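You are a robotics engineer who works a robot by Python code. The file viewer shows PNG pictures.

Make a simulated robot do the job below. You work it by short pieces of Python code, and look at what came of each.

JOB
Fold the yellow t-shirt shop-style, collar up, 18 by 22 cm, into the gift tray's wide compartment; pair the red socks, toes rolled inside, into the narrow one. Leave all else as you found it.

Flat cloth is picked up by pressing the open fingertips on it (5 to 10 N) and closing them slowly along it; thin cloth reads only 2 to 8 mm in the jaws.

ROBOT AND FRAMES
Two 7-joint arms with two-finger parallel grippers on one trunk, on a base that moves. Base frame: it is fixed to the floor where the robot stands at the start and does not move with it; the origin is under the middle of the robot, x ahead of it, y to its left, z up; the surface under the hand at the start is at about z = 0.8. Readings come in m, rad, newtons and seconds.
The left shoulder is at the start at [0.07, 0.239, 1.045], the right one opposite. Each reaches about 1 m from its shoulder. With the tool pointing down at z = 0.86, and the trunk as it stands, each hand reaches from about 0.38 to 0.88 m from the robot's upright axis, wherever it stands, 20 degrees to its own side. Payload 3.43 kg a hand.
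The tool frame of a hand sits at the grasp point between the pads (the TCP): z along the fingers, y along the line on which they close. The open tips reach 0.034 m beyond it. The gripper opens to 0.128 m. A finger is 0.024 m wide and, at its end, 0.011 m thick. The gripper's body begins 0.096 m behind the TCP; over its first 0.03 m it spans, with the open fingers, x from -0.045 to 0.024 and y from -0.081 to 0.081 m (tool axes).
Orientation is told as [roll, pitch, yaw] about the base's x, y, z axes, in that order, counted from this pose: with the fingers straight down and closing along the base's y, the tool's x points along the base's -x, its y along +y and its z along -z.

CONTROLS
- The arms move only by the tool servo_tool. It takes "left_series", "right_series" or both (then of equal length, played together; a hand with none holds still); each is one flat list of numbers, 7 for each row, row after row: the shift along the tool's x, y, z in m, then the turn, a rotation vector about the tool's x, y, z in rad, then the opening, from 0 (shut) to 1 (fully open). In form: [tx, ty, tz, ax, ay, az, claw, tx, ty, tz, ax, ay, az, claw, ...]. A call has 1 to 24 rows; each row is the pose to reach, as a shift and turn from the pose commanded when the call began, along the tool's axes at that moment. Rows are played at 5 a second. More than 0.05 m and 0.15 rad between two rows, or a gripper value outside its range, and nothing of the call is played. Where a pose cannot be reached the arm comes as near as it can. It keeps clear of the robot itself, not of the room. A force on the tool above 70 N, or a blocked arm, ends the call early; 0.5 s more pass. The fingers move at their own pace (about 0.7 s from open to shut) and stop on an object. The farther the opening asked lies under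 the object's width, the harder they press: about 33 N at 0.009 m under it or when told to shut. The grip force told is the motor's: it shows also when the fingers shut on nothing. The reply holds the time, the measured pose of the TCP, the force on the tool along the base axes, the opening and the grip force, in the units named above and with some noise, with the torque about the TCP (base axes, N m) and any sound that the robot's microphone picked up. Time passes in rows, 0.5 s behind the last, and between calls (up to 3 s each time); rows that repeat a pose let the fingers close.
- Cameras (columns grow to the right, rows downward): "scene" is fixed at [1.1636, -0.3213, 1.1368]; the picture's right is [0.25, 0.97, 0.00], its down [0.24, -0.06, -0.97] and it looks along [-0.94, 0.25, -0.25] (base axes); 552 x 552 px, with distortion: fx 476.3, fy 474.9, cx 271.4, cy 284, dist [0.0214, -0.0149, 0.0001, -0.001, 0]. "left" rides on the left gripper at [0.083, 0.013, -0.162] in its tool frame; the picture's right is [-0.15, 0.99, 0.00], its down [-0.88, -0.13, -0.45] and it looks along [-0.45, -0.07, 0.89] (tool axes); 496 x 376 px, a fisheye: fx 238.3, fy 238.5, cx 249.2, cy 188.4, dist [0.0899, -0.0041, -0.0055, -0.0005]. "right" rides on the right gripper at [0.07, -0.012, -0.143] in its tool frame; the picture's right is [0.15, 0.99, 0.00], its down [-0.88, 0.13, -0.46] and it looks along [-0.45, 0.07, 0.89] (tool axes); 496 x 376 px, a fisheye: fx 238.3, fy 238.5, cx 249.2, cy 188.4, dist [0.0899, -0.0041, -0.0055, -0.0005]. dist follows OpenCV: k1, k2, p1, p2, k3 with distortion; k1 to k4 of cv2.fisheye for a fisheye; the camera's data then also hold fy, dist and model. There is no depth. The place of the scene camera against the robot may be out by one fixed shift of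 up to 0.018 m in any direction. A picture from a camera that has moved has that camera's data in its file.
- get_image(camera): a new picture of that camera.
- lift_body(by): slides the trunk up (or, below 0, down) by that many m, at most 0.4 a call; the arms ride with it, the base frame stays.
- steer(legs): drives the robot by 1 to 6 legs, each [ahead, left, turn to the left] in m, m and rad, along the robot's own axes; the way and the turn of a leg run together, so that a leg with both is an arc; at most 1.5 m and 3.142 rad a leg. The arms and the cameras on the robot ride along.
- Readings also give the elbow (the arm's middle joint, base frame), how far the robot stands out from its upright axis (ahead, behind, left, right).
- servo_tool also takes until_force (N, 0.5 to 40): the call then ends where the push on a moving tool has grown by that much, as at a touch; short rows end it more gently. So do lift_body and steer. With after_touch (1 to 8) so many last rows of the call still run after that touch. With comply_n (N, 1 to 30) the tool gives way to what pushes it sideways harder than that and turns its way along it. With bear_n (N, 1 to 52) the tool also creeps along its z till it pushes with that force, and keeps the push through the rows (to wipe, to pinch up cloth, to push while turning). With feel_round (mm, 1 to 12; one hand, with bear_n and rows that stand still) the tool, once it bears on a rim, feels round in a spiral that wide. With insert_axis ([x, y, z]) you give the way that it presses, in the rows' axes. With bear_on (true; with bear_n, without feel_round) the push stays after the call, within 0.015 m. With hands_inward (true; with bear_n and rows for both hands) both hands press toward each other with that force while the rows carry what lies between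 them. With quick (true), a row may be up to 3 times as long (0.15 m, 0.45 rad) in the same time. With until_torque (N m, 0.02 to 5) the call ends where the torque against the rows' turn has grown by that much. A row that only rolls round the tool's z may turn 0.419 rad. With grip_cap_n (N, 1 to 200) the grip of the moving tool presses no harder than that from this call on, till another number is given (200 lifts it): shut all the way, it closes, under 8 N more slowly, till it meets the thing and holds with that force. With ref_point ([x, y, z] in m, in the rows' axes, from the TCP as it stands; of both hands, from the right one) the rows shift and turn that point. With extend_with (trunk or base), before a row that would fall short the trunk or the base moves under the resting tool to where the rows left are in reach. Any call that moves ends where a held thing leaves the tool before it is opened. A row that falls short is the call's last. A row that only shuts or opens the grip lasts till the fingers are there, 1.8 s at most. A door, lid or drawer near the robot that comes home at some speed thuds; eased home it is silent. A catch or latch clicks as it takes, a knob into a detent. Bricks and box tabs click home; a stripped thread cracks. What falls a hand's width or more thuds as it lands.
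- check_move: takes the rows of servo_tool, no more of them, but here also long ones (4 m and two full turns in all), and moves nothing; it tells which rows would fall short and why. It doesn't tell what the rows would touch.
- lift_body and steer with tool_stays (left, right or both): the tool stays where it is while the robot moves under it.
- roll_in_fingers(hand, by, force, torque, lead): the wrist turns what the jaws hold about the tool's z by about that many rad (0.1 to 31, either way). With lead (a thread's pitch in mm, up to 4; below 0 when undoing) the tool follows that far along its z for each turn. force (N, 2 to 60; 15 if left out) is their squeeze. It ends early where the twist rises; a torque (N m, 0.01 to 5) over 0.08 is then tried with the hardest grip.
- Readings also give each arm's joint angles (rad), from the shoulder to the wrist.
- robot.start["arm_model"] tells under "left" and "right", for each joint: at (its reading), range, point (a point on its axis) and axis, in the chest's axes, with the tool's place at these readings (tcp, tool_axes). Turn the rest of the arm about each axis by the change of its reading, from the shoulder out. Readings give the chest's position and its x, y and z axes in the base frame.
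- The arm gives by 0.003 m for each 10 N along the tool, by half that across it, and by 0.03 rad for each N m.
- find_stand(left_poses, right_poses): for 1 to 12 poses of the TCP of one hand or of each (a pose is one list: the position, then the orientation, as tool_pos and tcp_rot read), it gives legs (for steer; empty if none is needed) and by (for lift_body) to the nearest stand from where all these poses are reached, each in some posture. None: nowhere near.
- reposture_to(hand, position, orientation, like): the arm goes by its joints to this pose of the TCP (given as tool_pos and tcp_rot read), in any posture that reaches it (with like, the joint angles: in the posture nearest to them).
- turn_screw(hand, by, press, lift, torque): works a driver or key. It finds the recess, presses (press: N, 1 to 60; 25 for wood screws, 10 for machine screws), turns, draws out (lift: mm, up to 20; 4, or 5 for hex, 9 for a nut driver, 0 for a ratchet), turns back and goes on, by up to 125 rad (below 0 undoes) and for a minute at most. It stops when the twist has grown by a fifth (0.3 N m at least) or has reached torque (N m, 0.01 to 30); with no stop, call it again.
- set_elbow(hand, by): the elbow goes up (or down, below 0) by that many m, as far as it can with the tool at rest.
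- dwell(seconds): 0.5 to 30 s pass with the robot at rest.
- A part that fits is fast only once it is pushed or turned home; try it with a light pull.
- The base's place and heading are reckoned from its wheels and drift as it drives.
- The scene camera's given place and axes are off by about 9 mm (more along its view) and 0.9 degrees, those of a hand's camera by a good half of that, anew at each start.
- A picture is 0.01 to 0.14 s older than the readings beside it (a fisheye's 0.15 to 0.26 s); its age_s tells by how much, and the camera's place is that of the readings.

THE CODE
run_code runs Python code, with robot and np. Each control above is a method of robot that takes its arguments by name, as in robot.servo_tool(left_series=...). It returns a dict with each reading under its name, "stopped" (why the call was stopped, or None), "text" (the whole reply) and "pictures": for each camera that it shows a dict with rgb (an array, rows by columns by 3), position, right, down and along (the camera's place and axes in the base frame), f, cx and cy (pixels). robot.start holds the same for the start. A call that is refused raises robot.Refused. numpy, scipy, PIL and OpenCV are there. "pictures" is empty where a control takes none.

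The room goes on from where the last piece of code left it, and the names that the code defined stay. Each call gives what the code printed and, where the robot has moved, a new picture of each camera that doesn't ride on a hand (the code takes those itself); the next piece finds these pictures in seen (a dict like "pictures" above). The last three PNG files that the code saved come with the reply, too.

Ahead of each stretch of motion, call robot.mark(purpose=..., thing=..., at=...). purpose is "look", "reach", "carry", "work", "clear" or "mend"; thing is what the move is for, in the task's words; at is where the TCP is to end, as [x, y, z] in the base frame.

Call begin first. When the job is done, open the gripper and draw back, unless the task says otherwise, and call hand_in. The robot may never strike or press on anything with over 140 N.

Request:
begin()

```text
The code runs in /workdir/runs/start0.
time: 0.0
left_tool_pos: [0.6395, 0.1313, 1.0215]
left_tcp_rot: [0.0, 0.0, 0.002]
left_force: [0.0, 0.0, 0.0]
left_torque: [0.0, 0.0, 0.0]
left_opening: 0.1281
left_grip_force: 0.0
left_joint angles: [1.712, 0.421, -1.194, 1.475, 1.663, -2.012, 1.098]
left_elbow: [0.468, 0.387, 1.113]
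right_tool_pos: [0.4549, -0.2575, 1.0328]
right_tcp_rot: [0.0, 0.002, 0.0]
right_force: [0.0, 0.0, 0.0]
right_torque: [0.0, 0.0, 0.0]
right_opening: 0.1281
right_grip_force: 0.0
right_joint angles: [1.758, 0.857, -1.107, 2.107, -1.124, 2.011, -1.763]
right_elbow: [0.364, -0.544, 1.115]
trunk travel left (down, up): [-0.525, 0.415]
robot x, y, heading: [0.0026, -0.0021, -0.003]
stands out: [0.69, 0.3, 0.47, 0.62]
chest position: [0.0045, -0.0007, 1.0445]
chest axes: [[1.0, 0.0, -0.0043], [0.0, 1.0, 0.0007], [0.0043, -0.0007, 1.0]]
at 0 s; pictures: scene
```

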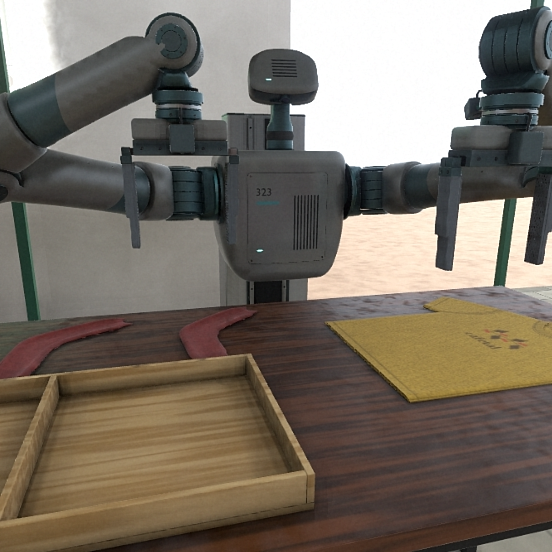

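```python
from PIL import Image
import json
print(robot.start.keys())
print(robot.start["arm_model"])
def save(p, name, scale=2):
    im = Image.fromarray(p['rgb']); 
    im = im.resize((im.width*scale, im.height*scale), Image.LANCZOS); im.save(name)
P0={}
for c in ['left','right','scene']:
    r = robot.get_image(camera=c)
    p = r['pictures'][c]
    P0[c]=p
    print({k:v for k,v in p.items() if k!='rgb'})
    save(p, f'{c}0.png')
```

```text
dict_keys(['stopped', 'text', 'time', 'left_tool_pos', 'left_tcp_rot', 'left_force', 'left_torque', 'left_opening', 'left_grip_force', 'left_joint angles', 'left_elbow', 'right_tool_pos', 'right_tcp_rot', 'right_force', 'right_torque', 'right_opening', 'right_grip_force', 'right_joint angles', 'right_elbow', 'trunk travel left (down, up)', 'robot x, y, heading', 'stands out', 'chest position', 'chest axes', 'pictures', 'arm_model'])
{'left': {'at': [1.71164, 0.42132, -1.19346, 1.47445, 1.66278, -2.01167, 1.09851], 'range': [[-1.15192, 2.96706], [-0.40143, 2.56563], [-2.56563, 2.56563], [0.03491, 2.51327], [-2.86234, 2.86234], [-2.00713, 2.00713], [-3.00197, 3.00197]], 'point': [[0.0655, 0.164, 0.0005], [0.0655, 0.2401, 0.0005], [0.1816, 0.2927, 0.0174], [0.4629, 0.3877, 0.0706], [0.5352, 0.3169, 0.12], [0.6286, 0.1327, 0.2186], [0.6291, 0.1327, 0.1636]], 'axis': [[0.0, -1.0, 0.0007], [-0.1447, 0.0007, 0.9895], [-0.903, -0.409, -0.1317], [0.2836, -0.3368, -0.8979], [-0.4082, 0.8048, -0.4308], [-0.8901, -0.4557, -0.0079], [-0.0091, 0.0005, 1.0]], 'slides': [False, False, False, False, False, False, False], 'tcp': [0.6308, 0.1326, -0.0174], 'tool_axes': [[-1.0, -0.001, -0.0091], [-0.001, 1.0, -0.0005], [0.0091, -0.0005, -1.0]]}, 'right': {'at': [1.75755, 0.85731, -1.10584, 2.10661, -1.12469, 2.01027, -1.76243], 'range': [[-1.15192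, 2.96706], [-0.40143, 2.56563], [-2.56563, 2.56563], [0.03491, 2.51327], [-2.86234, 2.86234], [-2.00713, 2.00713], [-3.00197, 3.00197]], 'point': [[0.0655, -0.1626, 0.0008], [0.0655, -0.2388, 0.0008], [0.1481, -0.3359, 0.0168], [0.3597, -0.5435, 0.0728], [0.4056, -0.4592, 0.1315], [0.4444, -0.2557, 0.2288], [0.4448, -0.2558, 0.1738]], 'axis': [[0.0, -1.0, 0.0007], [0.1899, -0.0006, -0.9818], [0.6426, -0.756, 0.1248], [-0.5026, -0.2929, 0.8134], [0.1693, 0.8893, 0.4249], [-0.9817, 0.1905, -0.0075], [0.0073, -0.002, -1.0]], 'slides': [False, False, False, False, False, False, False], 'tcp': [0.4461, -0.2561, -0.0072], 'tool_axes': [[-1.0, 0.0001, -0.0073], [0.0001, 1.0, -0.002], [0.0073, -0.002, -1.0]]}}
{'position': array([0.5565, 0.1448, 1.1831]), 'right': array([0.1456, 0.9894, 0.0013]), 'down': array([ 0.8806, -0.1302,  0.4556]), 'along': array([ 0.4509, -0.0653, -0.8902]), 'f': 238.3, 'cx': 249.2, 'cy': 188.4, 'fy': 238.5, 'dist': array([ 0.0899, -0.0041, -0.0055, -0.0005]), 'model': 'fisheye', 'age_s': 0.216}
{'position': array([ 0.3854, -0.2694,  1.1755]), 'right': array([-1.466e-01,  9.892e-01,  2.000e-04]), 'down': array([0.8805, 0.1304, 0.4558]), 'along': array([ 0.4508,  0.067 , -0.89  ]), 'f': 238.3, 'cx': 249.2, 'cy': 188.4, 'fy': 238.5, 'dist': array([ 0.0899, -0.0041, -0.0055, -0.0005]), 'model': 'fisheye', 'age_s': 0.222}
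{'position': array([ 1.1636, -0.3213,  1.1368]), 'right': array([0.2541, 0.9672, 0.    ]), 'down': array([ 0.241 , -0.0633, -0.9685]), 'along': array([-0.9367,  0.246 , -0.2491]), 'f': 476.3, 'cx': 271.4, 'cy': 284.0, 'fy': 474.9, 'dist': array([ 0.0214, -0.0149,  0.0001, -0.001 ,  0.    ]), 'model': 'radial', 'age_s': 0.097}
at 0 s; pictures: left0.png, right0.png, scene0.png
```

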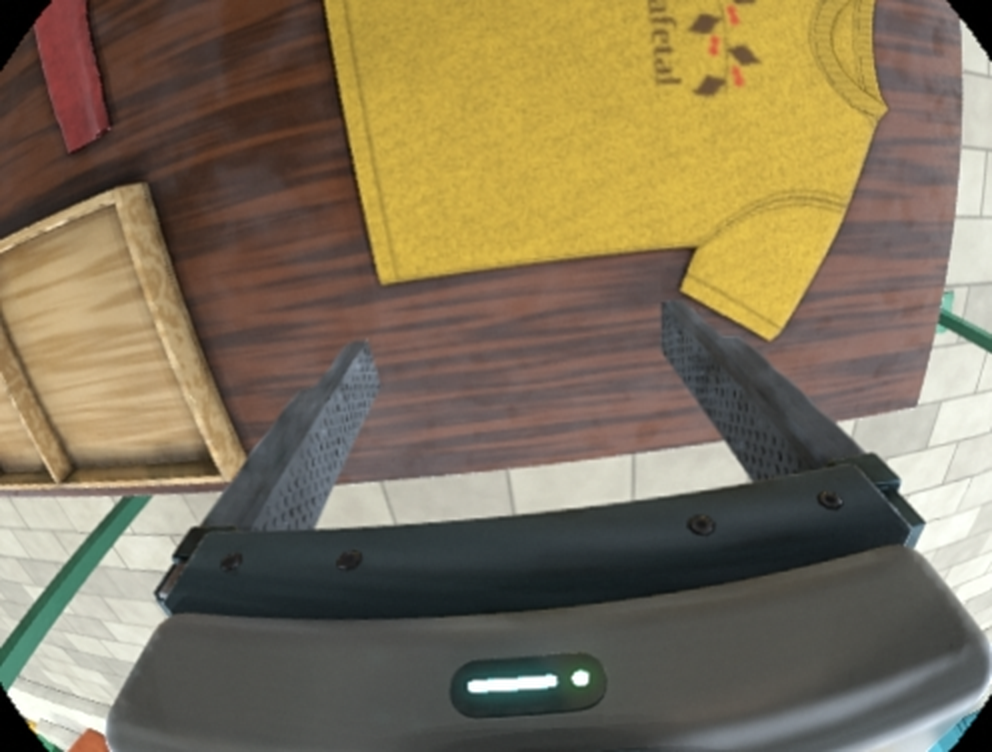

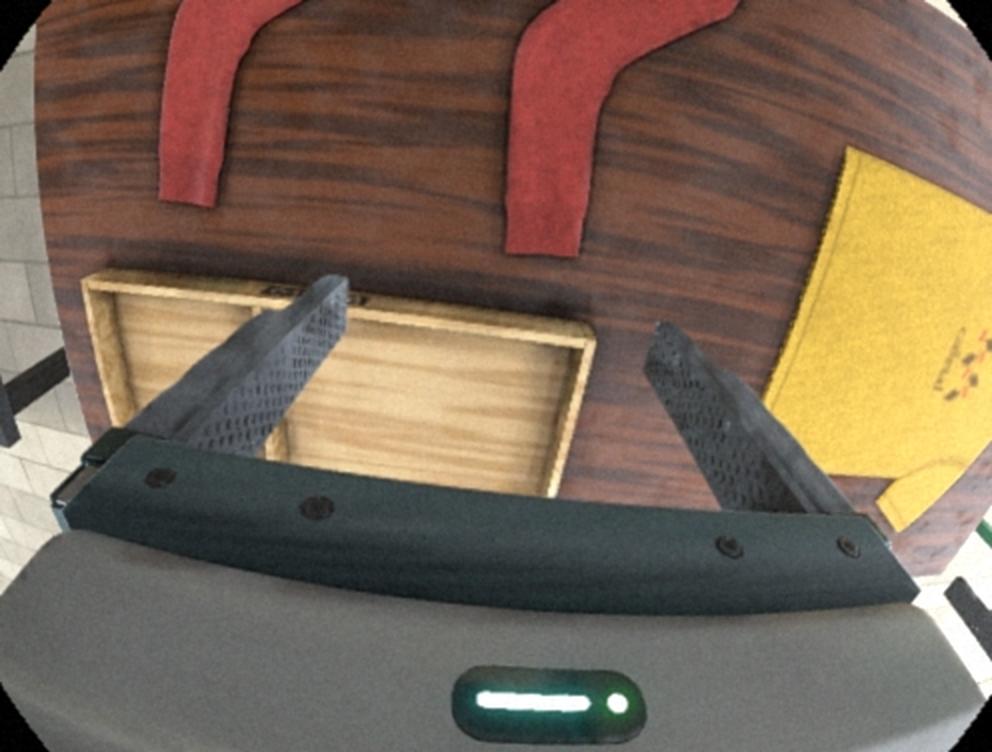

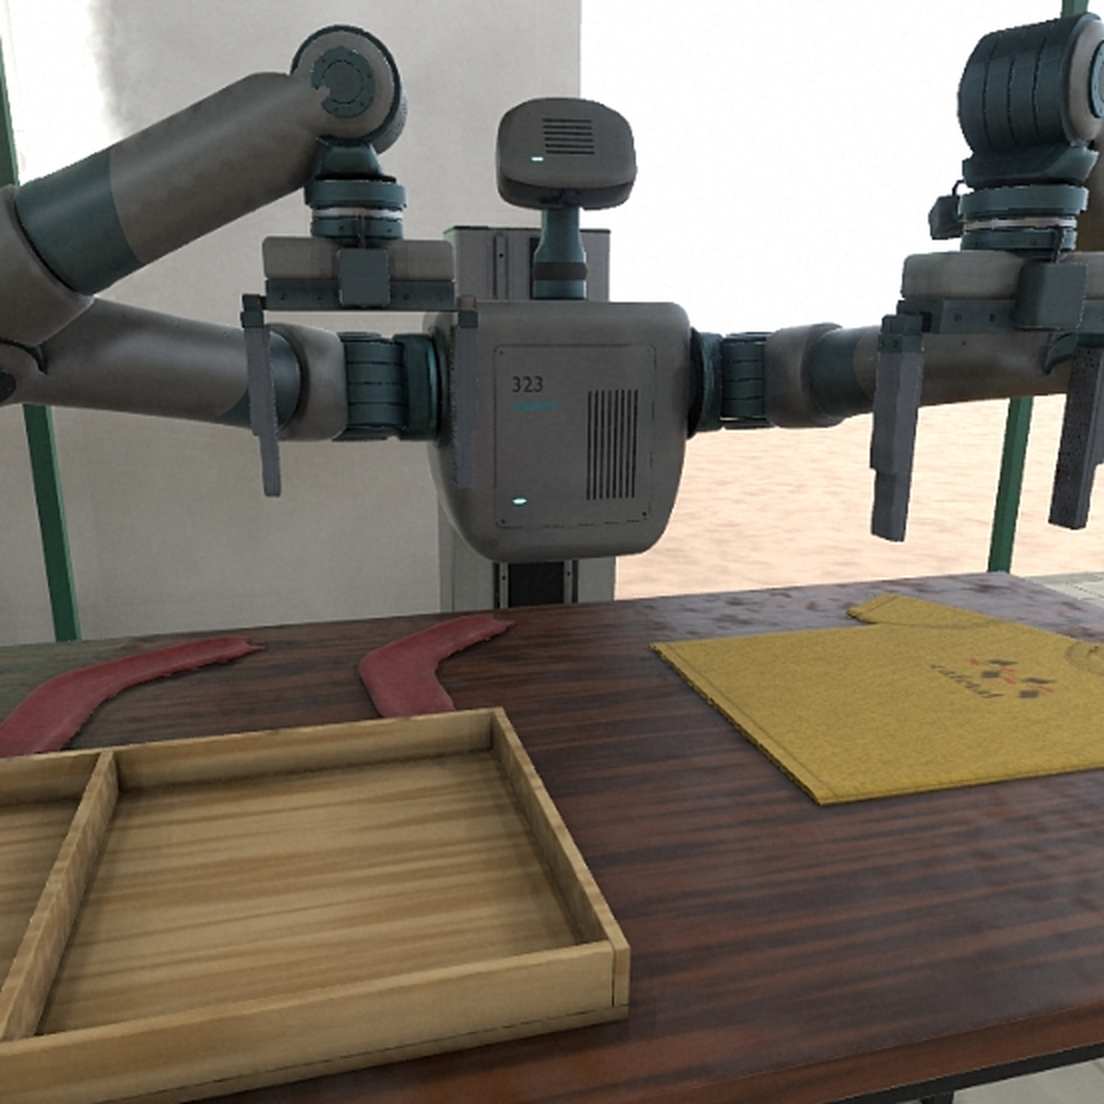

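```python
import cv2
from PIL import ImageDraw
def project(p, X):
    X=np.asarray(X,float); d=X-p['position']
    x=d@p['right']; y=d@p['down']; z=d@p['along']
    k=p['dist']
    if p['model']=='fisheye':
        r=np.hypot(x,y); th=np.arctan2(r,z)
        thd=th*(1+k[0]*th**2+k[1]*th**4+k[2]*th**6+k[3]*th**8)
        s=thd/np.maximum(r,1e-9)
        u=p['f']*x*s+p['cx']; v=p['fy']*y*s+p['cy']
        bad=th>1.35
    else:
        a=x/z;b=y/z;r2=a*a+b*b
        g=1+k[0]*r2+k[1]*r2**2+k[4]*r2**3
        u=p['f']*(a*g+2*k[2]*a*b+k[3]*(r2+2*a*a))+p['cx']
        v=p['fy']*(b*g+k[2]*(r2+2*b*b)+2*k[3]*a*b)+p['cy']
        bad=(z<=0.01)|(r2>1.2)
    u=np.where(bad,-1000,u); v=np.where(bad,-1000,v)
    return np.stack([u,v],-1)
def ray(p,u,v):
    K=np.array([[p['f'],0,p['cx']],[0,p['fy'],p['cy']],[0,0,1.]])
    if p['model']=='fisheye':
        a=(u-p['cx'])/p['f']; b=(v-p['cy'])/p['fy']; thd=np.hypot(a,b); th=thd; k=p['dist']
        for _ in range(30):
            f=th*(1+k[0]*th**2+k[1]*th**4+k[2]*th**6+k[3]*th**8)-thd
            df=1+3*k[0]*th**2+5*k[1]*th**4+7*k[2]*th**6+9*k[3]*th**8
            th-=f/df
        s=np.sin(th)/max(thd,1e-9); d=np.array([a*s,b*s,np.cos(th)])
    else:
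        q=cv2.undistortPoints(np.array([[[u,v]]],float),K,np.array(p['dist']))[0,0]
        d=np.array([q[0],q[1],1]); d/=np.linalg.norm(d)
    return d[0]*p['right']+d[1]*p['down']+d[2]*p['along']
def onz(p,u,v,z):
    d=ray(p,u,v); t=(z-p['position'][2])/d[2]; return p['position']+t*d
def tri(obs):
    A=np.zeros((3,3));b=np.zeros(3)
    for p,u,v in obs:
        d=ray(p,u,v);M=np.eye(3)-np.outer(d,d);A+=M;b+=M@p['position']
    X=np.linalg.solve(A,b)
    return X,[np.round(project(p,X)-[u,v],1) for p,u,v in obs]
def ortho(p,name,z=0.8,xr=(0.25,1.0),yr=(-0.7,0.65),res=0.001,grid=0.05,marks=None):
    # picture: up = +x, left = +y
    xs=np.arange(xr[1],xr[0],-res); ys=np.arange(yr[1],yr[0],-res)
    Xg,Yg=np.meshgrid(xs,ys,indexing='ij')
    uv=project(p,np.stack([Xg,Yg,np.full_like(Xg,z)],-1)).astype(np.float32)
    im=cv2.remap(p['rgb'],uv[...,0],uv[...,1],cv2.INTER_CUBIC)
    I=Image.fromarray(im); D=ImageDraw.Draw(I,'RGBA')
    if grid:
        for x in np.arange(np.ceil(xr[0]/grid)*grid,xr[1],grid):
            r=(xr[1]-x)/res; D.line([(0,r),(I.width,r)],fill=(0,255,255,70)); D.text((2,r),f'{x:.2f}',fill=(255,255,255,255))
        for y in np.arange(np.ceil(yr[0]/grid)*grid,yr[1],grid):
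            c=(yr[1]-y)/res; D.line([(c,0),(c,I.height)],fill=(0,255,255,70)); D.text((c+1,2),f'{y:.2f}',fill=(255,255,255,255))
    if marks is not None:
        for m in marks:
            c=(yr[1]-m[1])/res; r=(xr[1]-m[0])/res; D.ellipse([c-3,r-3,c+3,r+3],outline=(0,0,255,255),width=2)
    if name: I.save(name)
    return im
for c in P0: ortho(P0[c],f'o_{c}.png')
L,R,S=P0['left'],P0['right'],P0['scene']
print('hem far corner',tri([(L,383/2,284/2),(S,820/2,803/2)]))
print('hem near corner',tri([(R,847/2,147/2),(S,651/2,645/2)]))
print('tray corner',tri([(R,595/2,326/2),(S,502/2,708/2),(L,147/2,184/2)]))
print('sock cuff',tri([(R,578/2,256/2),(L,110/2,130/2)]))
print('sock cuff',tri([(R,506/2,252/2),(L,70/2,152/2)]))
print('sleeve',tri([(R,899/2,531/2),(L,773/2,340/2)]))
print('sleeve',tri([(R,877/2,501/2),(L,681/2,290/2)]))
```

```text
hem far corner (array([0.63989051, 0.02681889, 0.81295775]), [array([-7.2, -3. ]), array([9.3, 2.4])])
hem near corner (array([0.3218662 , 0.00642661, 0.82341241]), [array([3.2, 1.3]), array([-2.3,  1.6])])
tray corner (array([ 0.50706597, -0.16736612,  0.83156757]), [array([4.7, 2.2]), array([ 8.7, 13.2]), array([-16. ,  -2.4])])
sock cuff (array([ 0.45886478, -0.19231677,  0.79370326]), [array([ 0.5, -0.8]), array([-0.1,  0.8])])
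sock cuff (array([ 0.46278123, -0.24986194,  0.7941805 ]), [array([ 1.1, -1.9]), array([-0.3,  1.9])])
sleeve (array([0.75927785, 0.39404676, 0.77643259]), [array([-0.4,  0.7]), array([ 0.3, -1.2])])
sleeve (array([0.69580999, 0.29083375, 0.7828926 ]), [array([-0.1,  0.2]), array([ 0. , -0.4])])
at 0 s; pictures: o_left.png, o_right.png, o_scene.png
```

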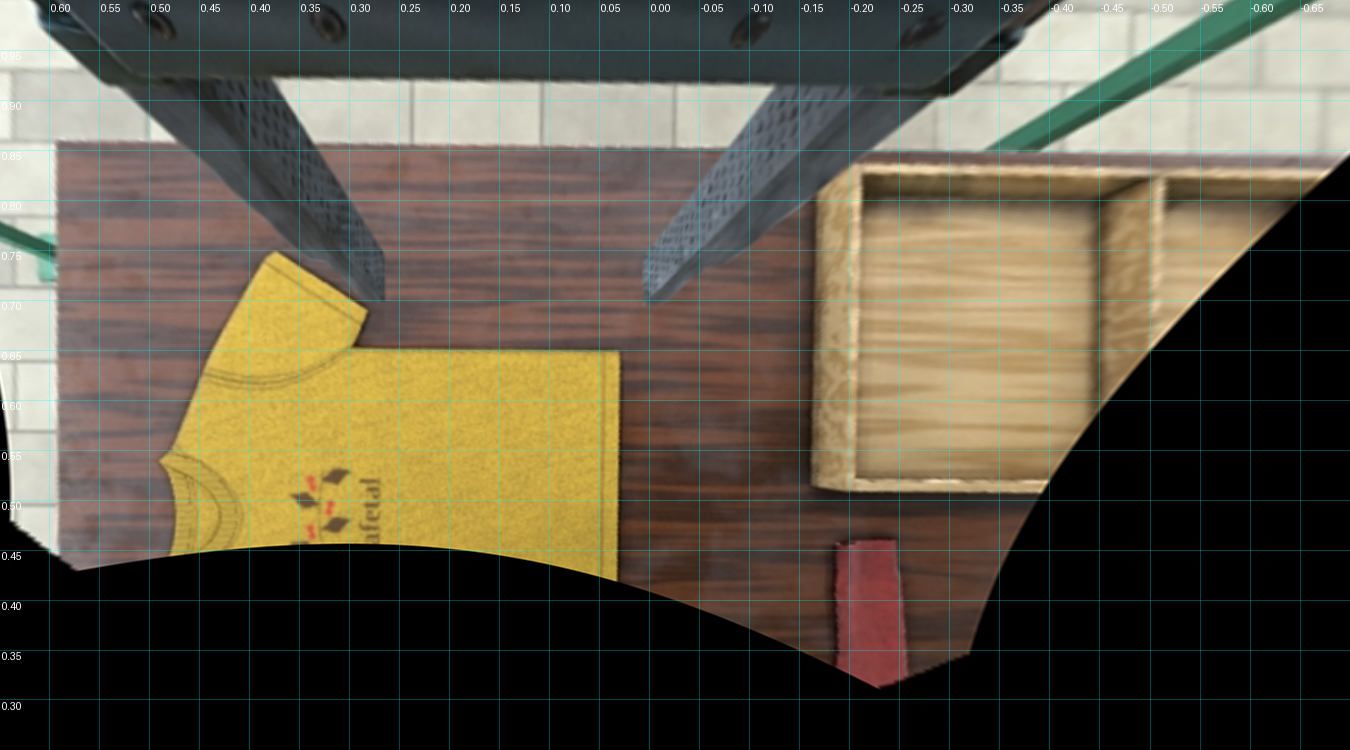

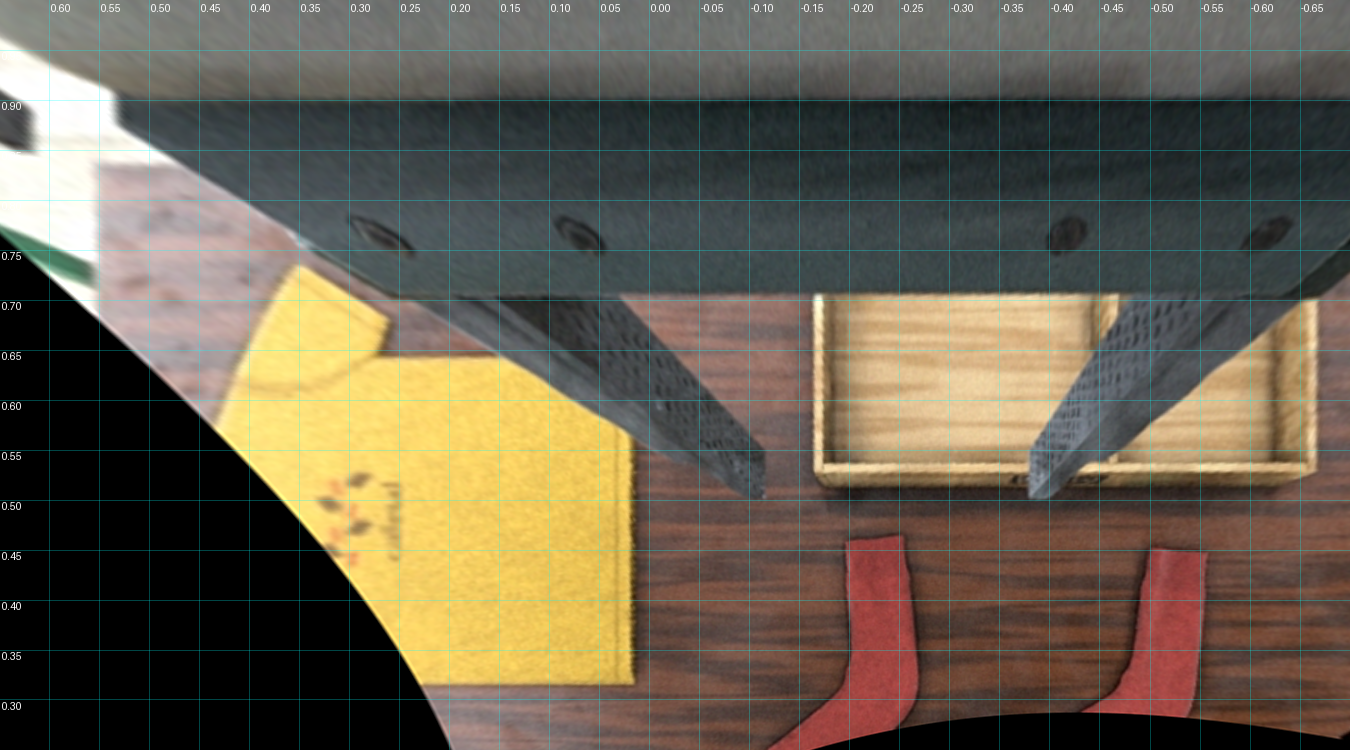

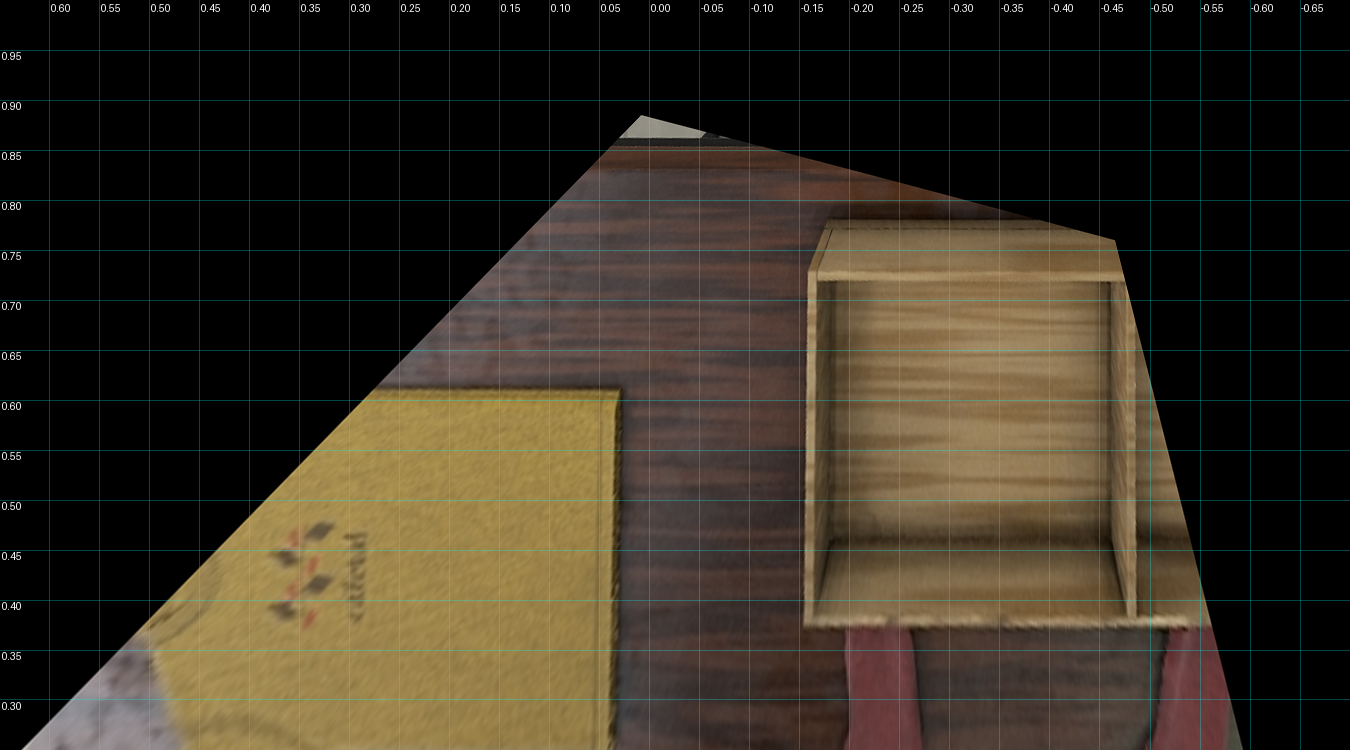

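```python
def pic(c,n=4):
    acc=None
    for i in range(n):
        p=robot.get_image(camera=c)['pictures'][c]
        acc=p['rgb'].astype(float) if acc is None else acc+p['rgb']
    p=dict(p); p['rgb']=np.clip(acc/n+0.5,0,255).astype(np.uint8); return p
def crop(p,box,name,s=5,gam=1.0):
    a=(255*(p['rgb']/255.)**gam).astype(np.uint8)
    im=Image.fromarray(a).crop(box); im=im.resize((im.width*s,im.height*s),Image.BICUBIC); im.save(name)
L,R,S=pic('left',6),pic('right',6),pic('scene',6)
L0,R0,S0=L,R,S
crop(S,(0,290,280,400),'a.png',6,0.7)
crop(S,(310,275,552,415),'b.png',6,0.8)
ortho(S,'c.png',z=0.785,xr=(0.05,0.9),yr=(-0.7,0.65))
```

```text
at 0 s; pictures: a.png, b.png, c.png
```

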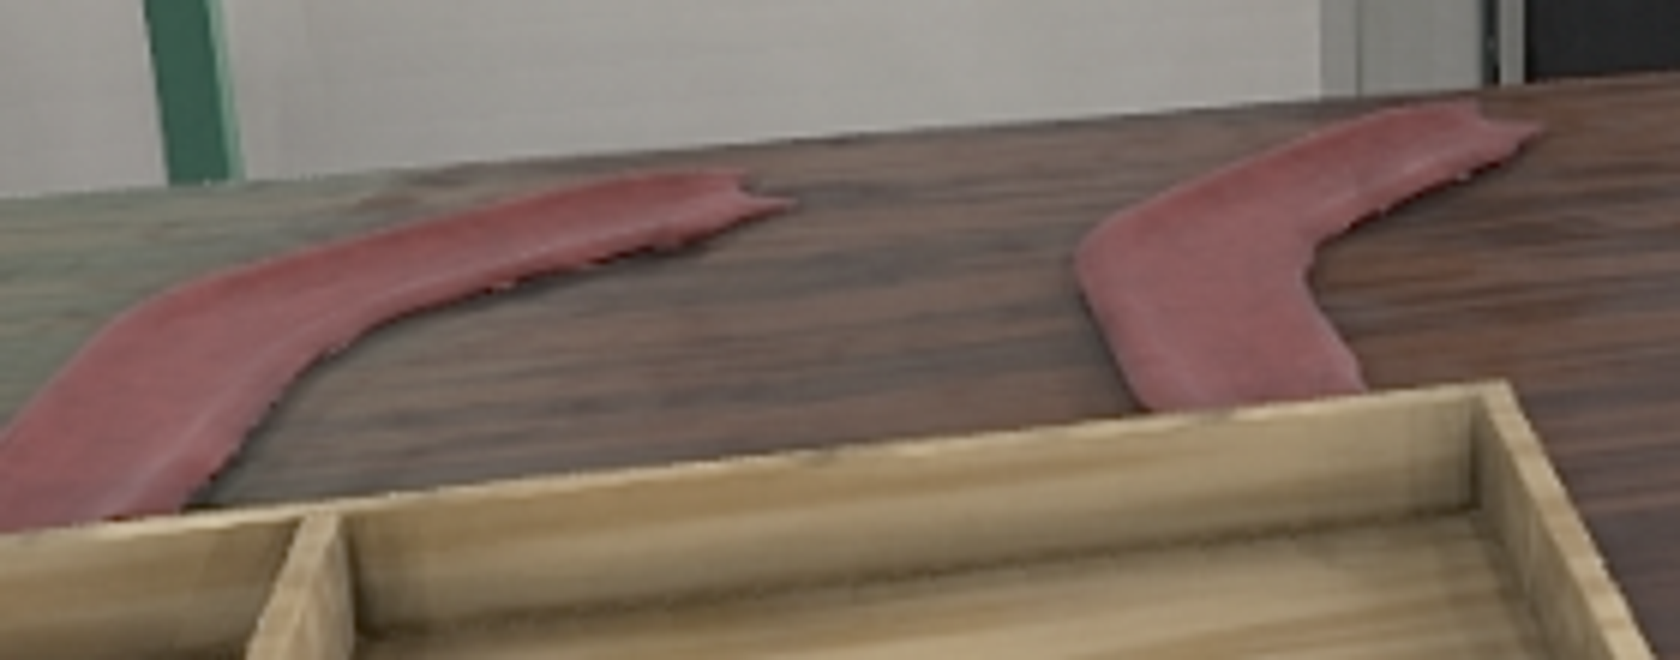

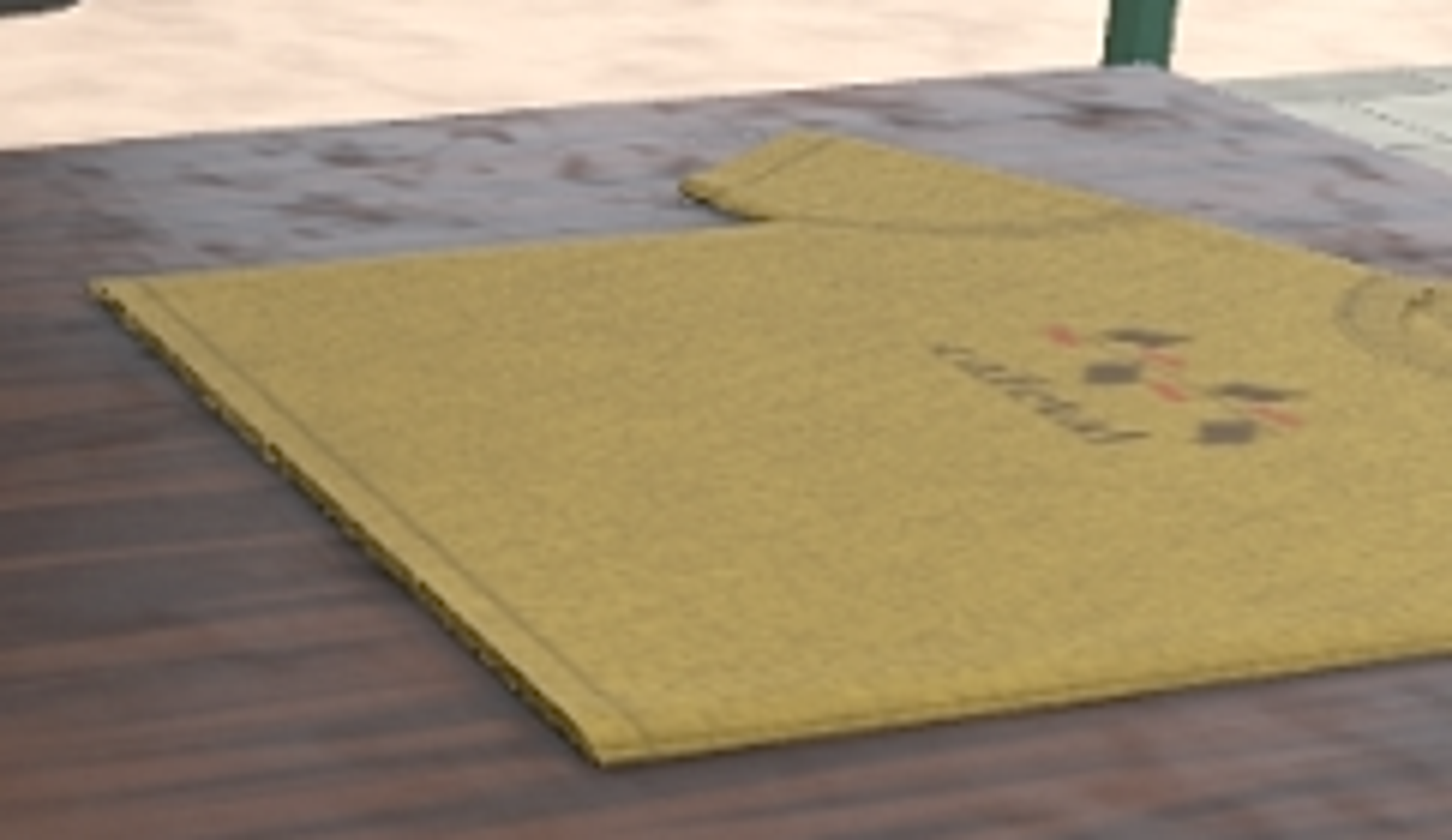

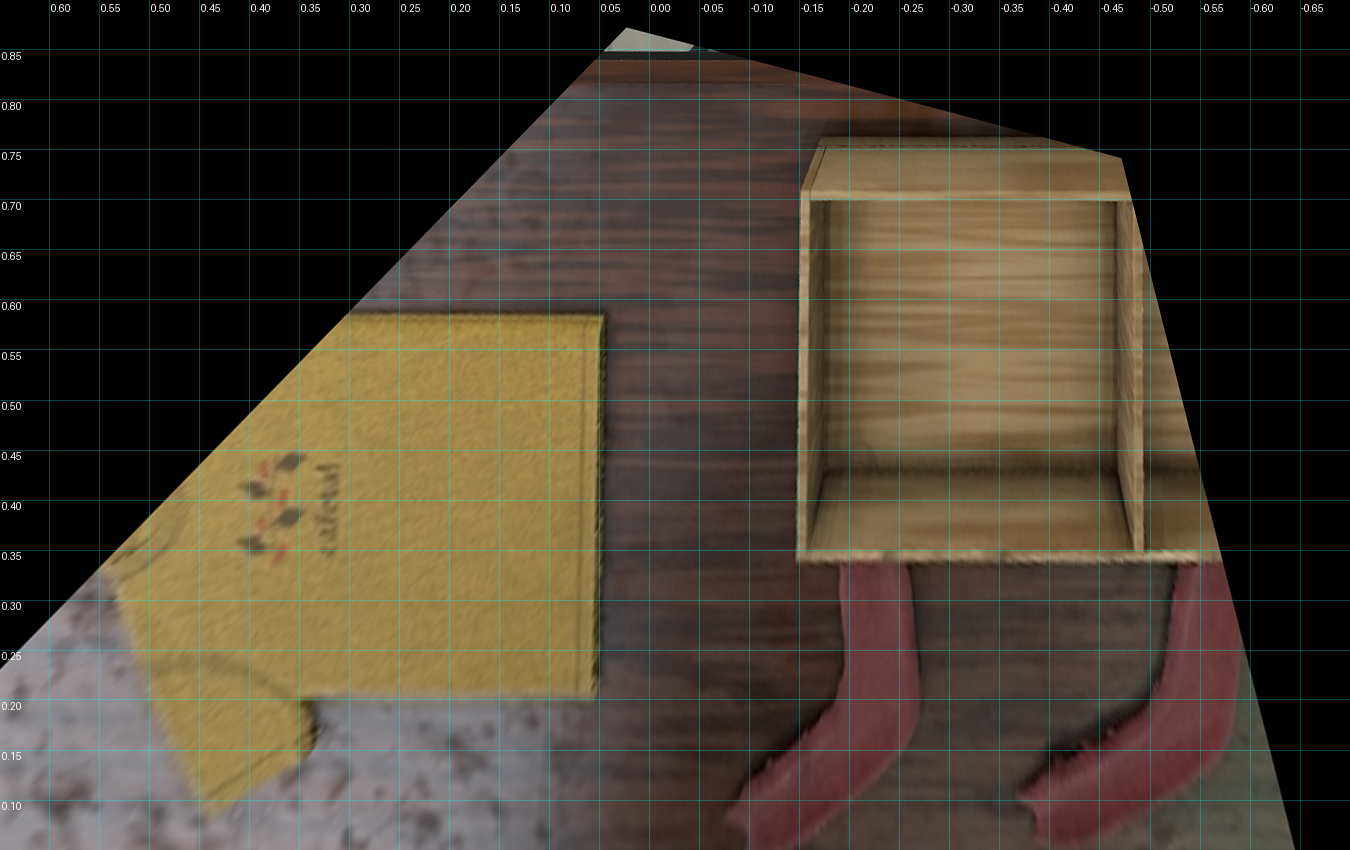

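```python
def gcrop(p,box,name,s=4,gam=1.0,step=20):
    a=(255*(p['rgb']/255.)**gam).astype(np.uint8)
    im=Image.fromarray(a).crop(box); im=im.resize((im.width*s,im.height*s),Image.BICUBIC)
    D=ImageDraw.Draw(im,'RGBA')
    for u in range((box[0]//step+1)*step,box[2],step):
        c=(u-box[0]+0.5)*s; D.line([(c,0),(c,8)],fill=(0,255,255,255)); D.text((c+2,8),str(u),fill=(0,255,255,255))
    for v in range((box[1]//step+1)*step,box[3],step):
        c=(v-box[1]+0.5)*s; D.line([(0,c),(8,c)],fill=(0,255,255,255)); D.text((10,c-5),str(v),fill=(0,255,255,255))
    im.save(name)
gcrop(L,(0,0,496,260),'a.png',3)
gcrop(R,(0,0,496,300),'b.png',3)
gcrop(S,(0,270,552,552),'c.png',3,0.8)
```

```text
at 0 s; pictures: a.png, b.png, c.png
```

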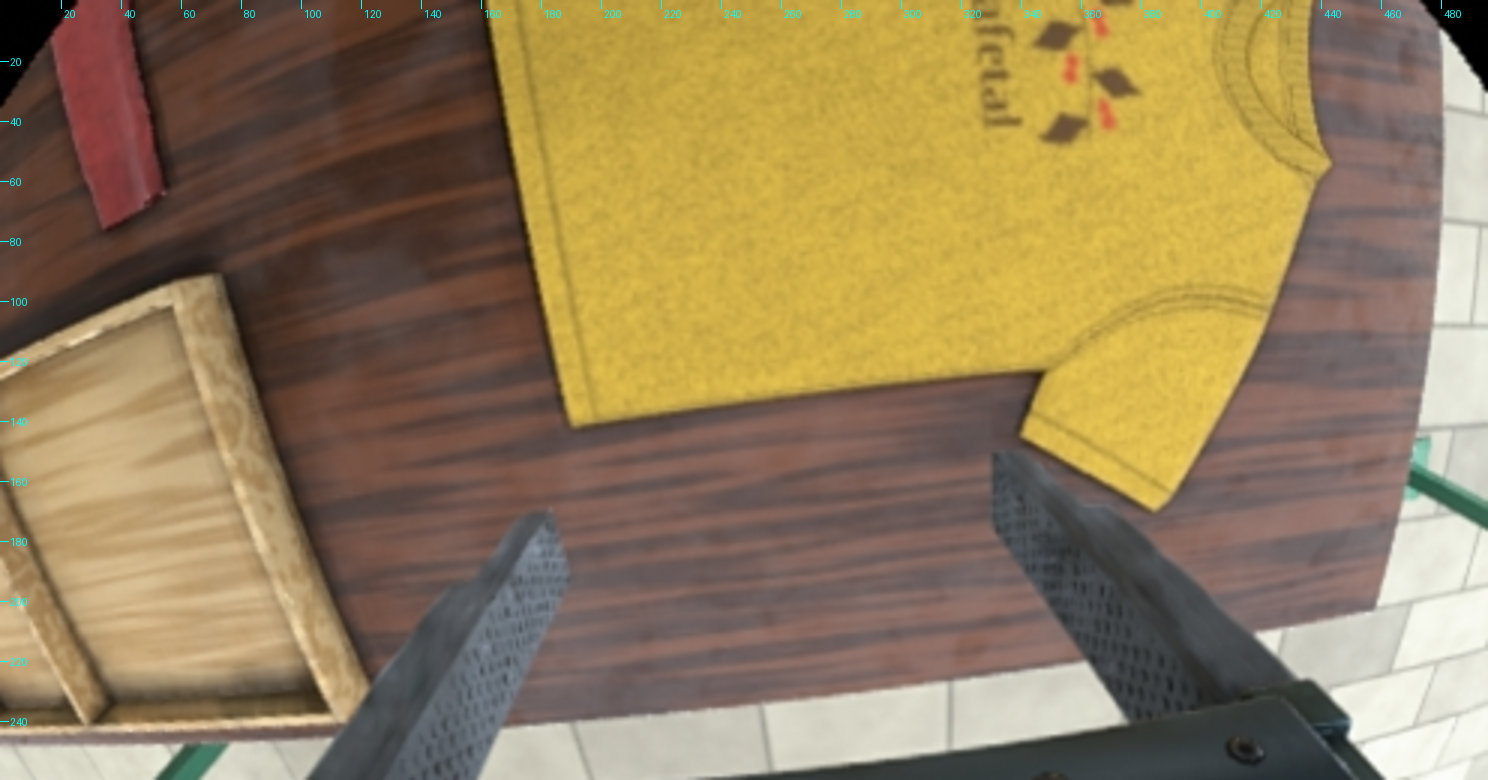

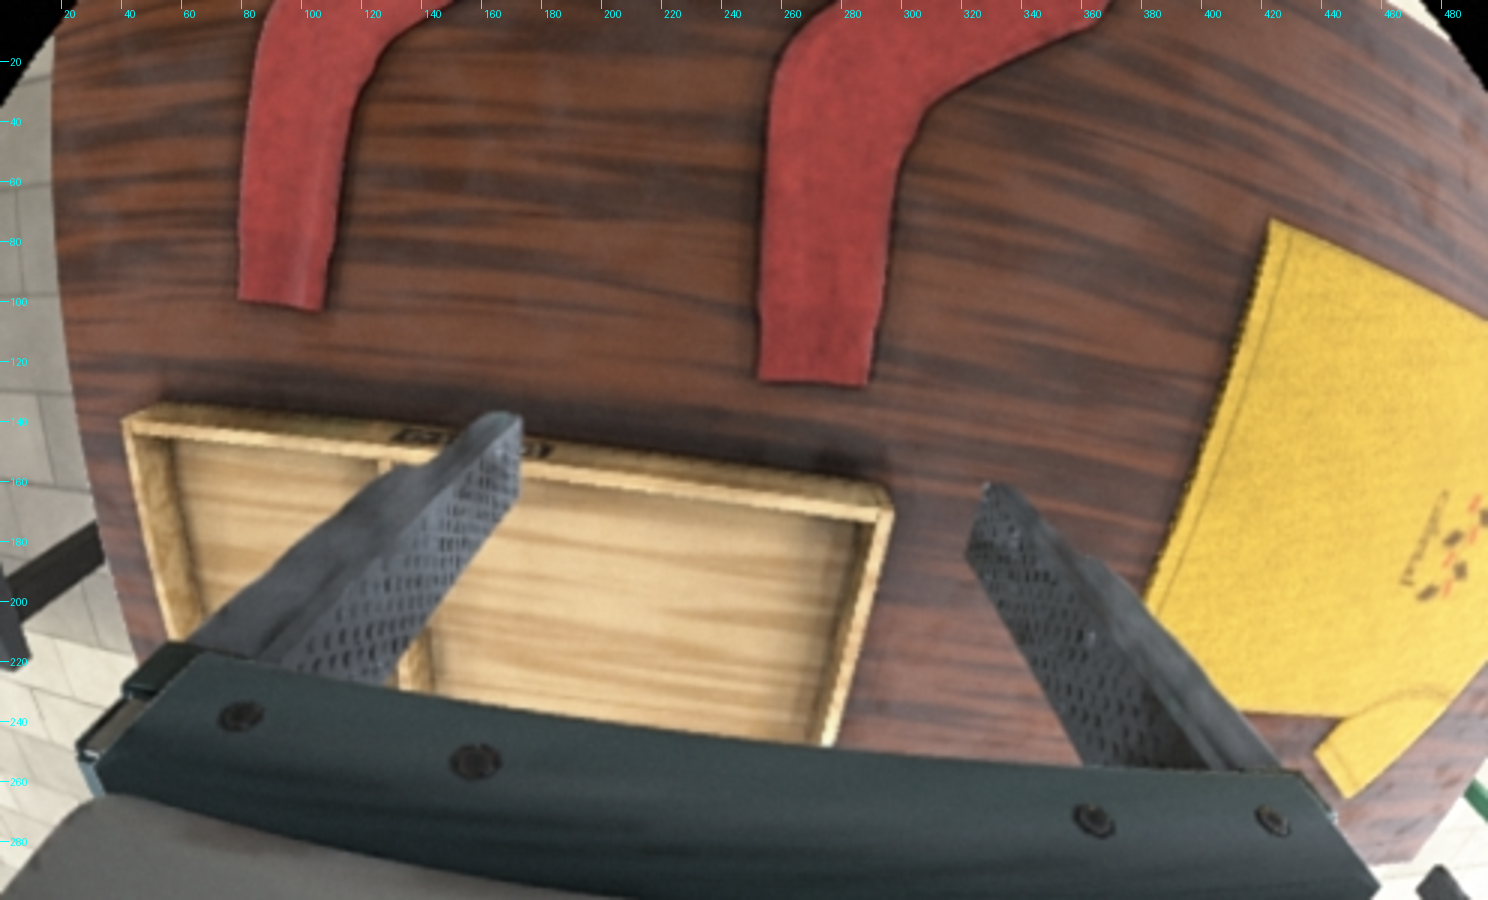

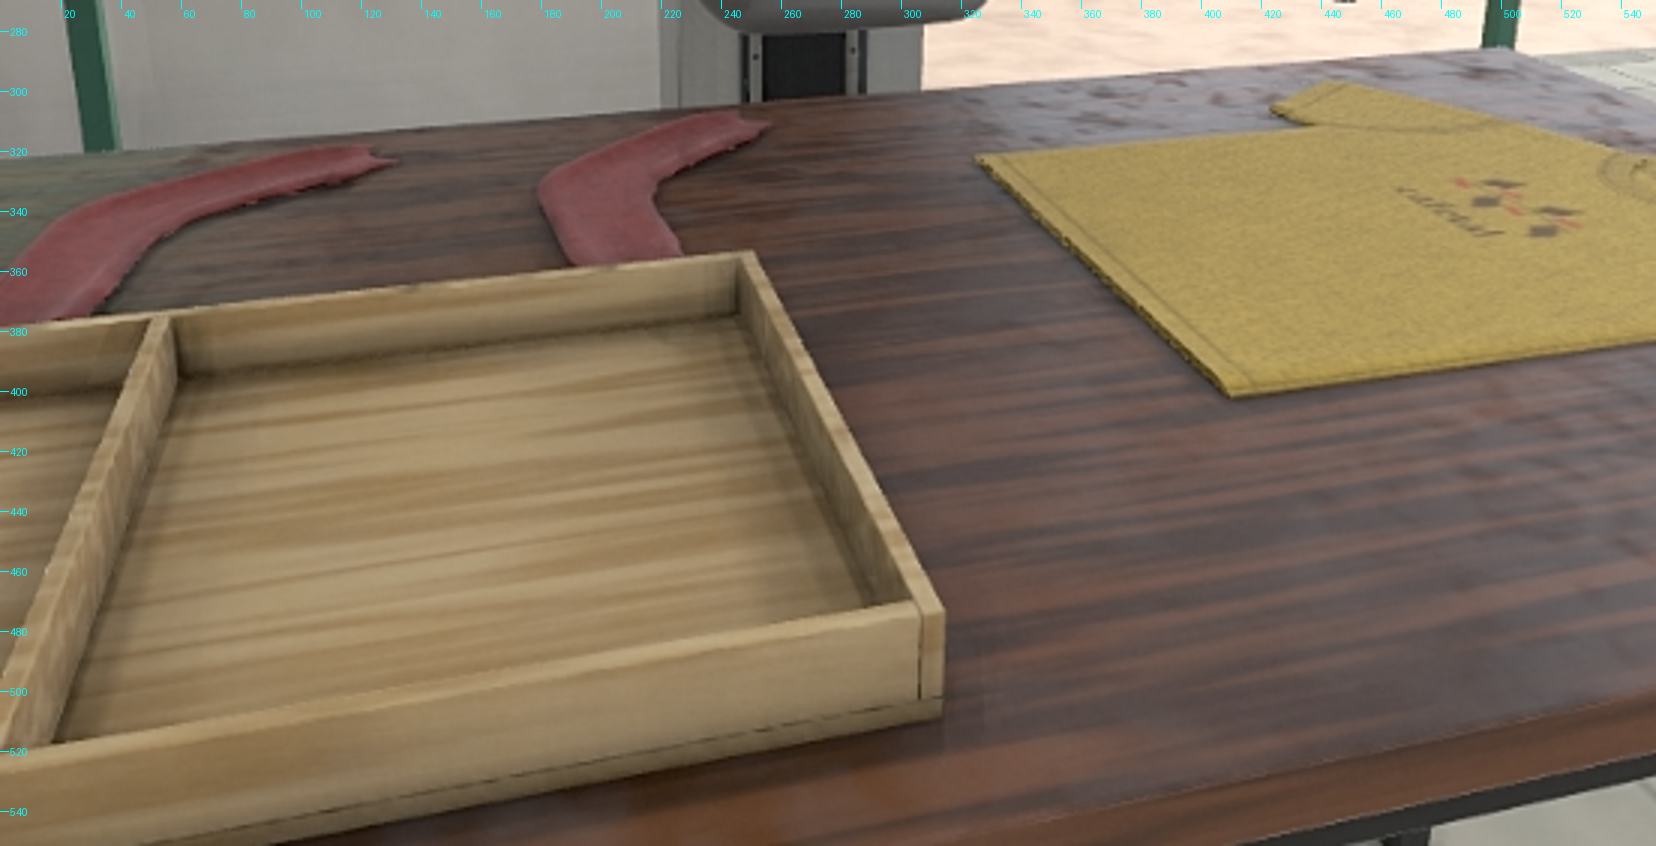

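```python
from scipy.optimize import least_squares
from scipy.spatial.transform import Rotation as Rot
R0m=np.diag([-1.,1,-1])
def rpy2R(r): return Rot.from_euler('xyz',r).as_matrix()@R0m
def R2rpy(M): return Rot.from_matrix(M@R0m.T).as_euler('xyz')
def adj(p,c):
    q=dict(p); M=np.stack([p['right'],p['down'],p['along']],1)
    M2=M@Rot.from_rotvec(c[3:]).as_matrix()
    q['position']=p['position']+M@c[:3]; q['right'],q['down'],q['along']=M2.T; return q
f=lambda a,b,oy=0:(a/3-.5,b/3-.5+oy)
obs=[('s',{'L':f(572,426),'S':f(1231,394,270)}),('s',{'R':f(1272,219),'S':f(977,157,270)}),
('s',{'L':f(1064,129),'R':f(1427,593),'S':f(1543,231,270)}),('s',{'L':f(1116,83),'R':f(1461,571),'S':f(1560,211,270)}),
('s',{'L':f(1057,36),'R':f(1453,539),'S':f(1486,202,270)}),('s',{'R':f(1484,516),'S':f(1500,183,270)}),
('s',{'L':f(1021,435),'R':f(1315,752)}),('s',{'L':f(1157,511),'R':f(1347,797)}),('s',{'L':f(1044,371),'R':f(1344,717)}),
('s',{'L':f(104,229),'R':f(759,379)}),('s',{'L':f(166,193),'R':f(867,385)}),
('t',{'L':f(173,303),'R':f(880,519),'S':f(736,258,270)}),('t',{'L':f(334,716),'S':f(912,602,270)}),('t',{'L':f(91,722),'S':f(53,742,270)}),('t',{'R':f(391,461),'S':f(169,316,270)})]
st=robot.start
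def tip(h,sy,sx=0,dy=0.0695):
    return np.array(st[h+'_tool_pos'])+rpy2R(st[h+'_tcp_rot'])@np.array([sx,sy*dy,0.034])
fixed=[('S',tip('right',-1),(272/2-.5,495/2-.5)),('S',tip('left',-1),(888/2-.5,539/2-.5)),('S',tip('left',1),(1069/2-.5,527/2-.5))]
cams={'L':L0,'R':R0,'S':S0}
x0=[np.zeros(18),[0.8,0.84]]
for t,o in obs:
    k=list(o)[0]; x0.append(onz(cams[k],*o[k],0.8 if t=='s' else 0.84)[:2])
x0=np.concatenate(x0)
def res(x):
    C={k:adj(cams[k],x[6*i:6*i+6]) for i,k in enumerate('LRS')}
    r=[x[0:3]/0.003,x[3:6]/0.006,x[6:9]/0.003,x[9:12]/0.006,x[12:15]/0.012,x[15:18]/0.012]
    for j,(t,o) in enumerate(obs):
        X=np.r_[x[20+2*j:22+2*j],x[18] if t=='s' else x[19]]
        for k in o: r.append((project(C[k],X)-o[k])/0.7)
    for k,X,uv in fixed: r.append((project(C[k],X)-uv)/1.5)
    return np.concatenate(r)
sol=least_squares(res,x0); x=sol.x
np.set_printoptions(precision=4,suppress=True,linewidth=150)
print(x[:18].reshape(3,6),x[18:20]); print(x[20:].reshape(-1,2)); print(np.round(sol.fun[18:],1))
CORR={'left':x[0:6].copy(),'right':x[6:12].copy(),'scene':x[12:18].copy()}
ZS=x[18]
ortho(adj(S0,CORR['scene']),'c.png',z=ZS,xr=(0.1,0.9),yr=(-0.7,0.65))
ortho(adj(L0,CORR['left']),'a.png',z=ZS,xr=(0.1,0.9),yr=(-0.7,0.65))
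ortho(adj(R0,CORR['right']),'b.png',z=ZS,xr=(0.1,0.9),yr=(-0.7,0.65))
for h,p in (('left',L0),('right',R0)):
    for sy in(-1,1):
        for sx in (-0.012,0.012): print(h,sy,sx,(project(adj(p,CORR[h]),tip(h,sy,sx,0.064))+.5)*3,(project(p,tip(h,sy,sx,0.064))+.5)*3)
```

```text
[[-0.0069 -0.0011  0.0021  0.0085 -0.     -0.0065]
 [ 0.001   0.0006 -0.007   0.0018  0.0054  0.0054]
 [ 0.0133  0.0035  0.0013 -0.0189  0.0003 -0.0022]] [0.8023 0.8387]
[[ 0.6439  0.0266]
 [ 0.3124  0.0273]
 [ 0.5193  0.3041]
 [ 0.4955  0.336 ]
 [ 0.4712  0.3043]
 [ 0.4468  0.3338]
 [ 0.6825  0.2745]
 [ 0.7397  0.3657]
 [ 0.6464  0.2879]
 [ 0.4606 -0.2488]
 [ 0.4558 -0.1909]
 [ 0.5199 -0.1773]
 [ 0.7953 -0.1781]
 [ 0.7904 -0.428 ]
 [ 0.5194 -0.4396]]
[ 0.3  0.2 -0.3 -0.1  1.   1.1 -1.4 -1.2 -0.1  0.2 -0.  -0.8  0.2  0.3  0.4  0.3 -0.2 -0.4 -0.3  0.3 -0.3  0.1 -0.1 -0.6  0.5 -0.   0.2 -0.1 -0.
  0.4  0.1  0.2 -0.1 -0.5 -0.1 -0.3  0.2  0.6 -0.2 -0.2  0.4  0.7  0.3  1.3  0.4 -1.1  0.1  0.3  0.1 -0.3 -2.2 -1.5 -0.9  1.6  1.6  0.1 -1.  -0.9
  0.5  0.6  2.5 -0.  -0.6 -0.8 -0.5 -0.4  0.5  1.  -0.6  0.1 -0.  -0.5 -0.8 -0.5]
left -1 -0.012 [569.1317 590.3786] [549.9756 581.6858]
left -1 0.012 [549.4224 520.2961] [529.2548 512.5635]
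left 1 -0.012 [981.0271 537.8951] [957.2165 526.8779]
left 1 0.012 [980.4076 463.1928] [955.0266 452.4029]
right -1 -0.012 [517.506  511.6961] [517.2737 509.5493]
right -1 0.012 [518.7191 430.5549] [518.7196 425.4404]
right 1 -0.012 [955.9603 568.1866] [970.4047 570.3763]
right 1 0.012 [978.0721 493.0575] [994.209  492.8294]
at 0 s; pictures: c.png, a.png, b.png
```

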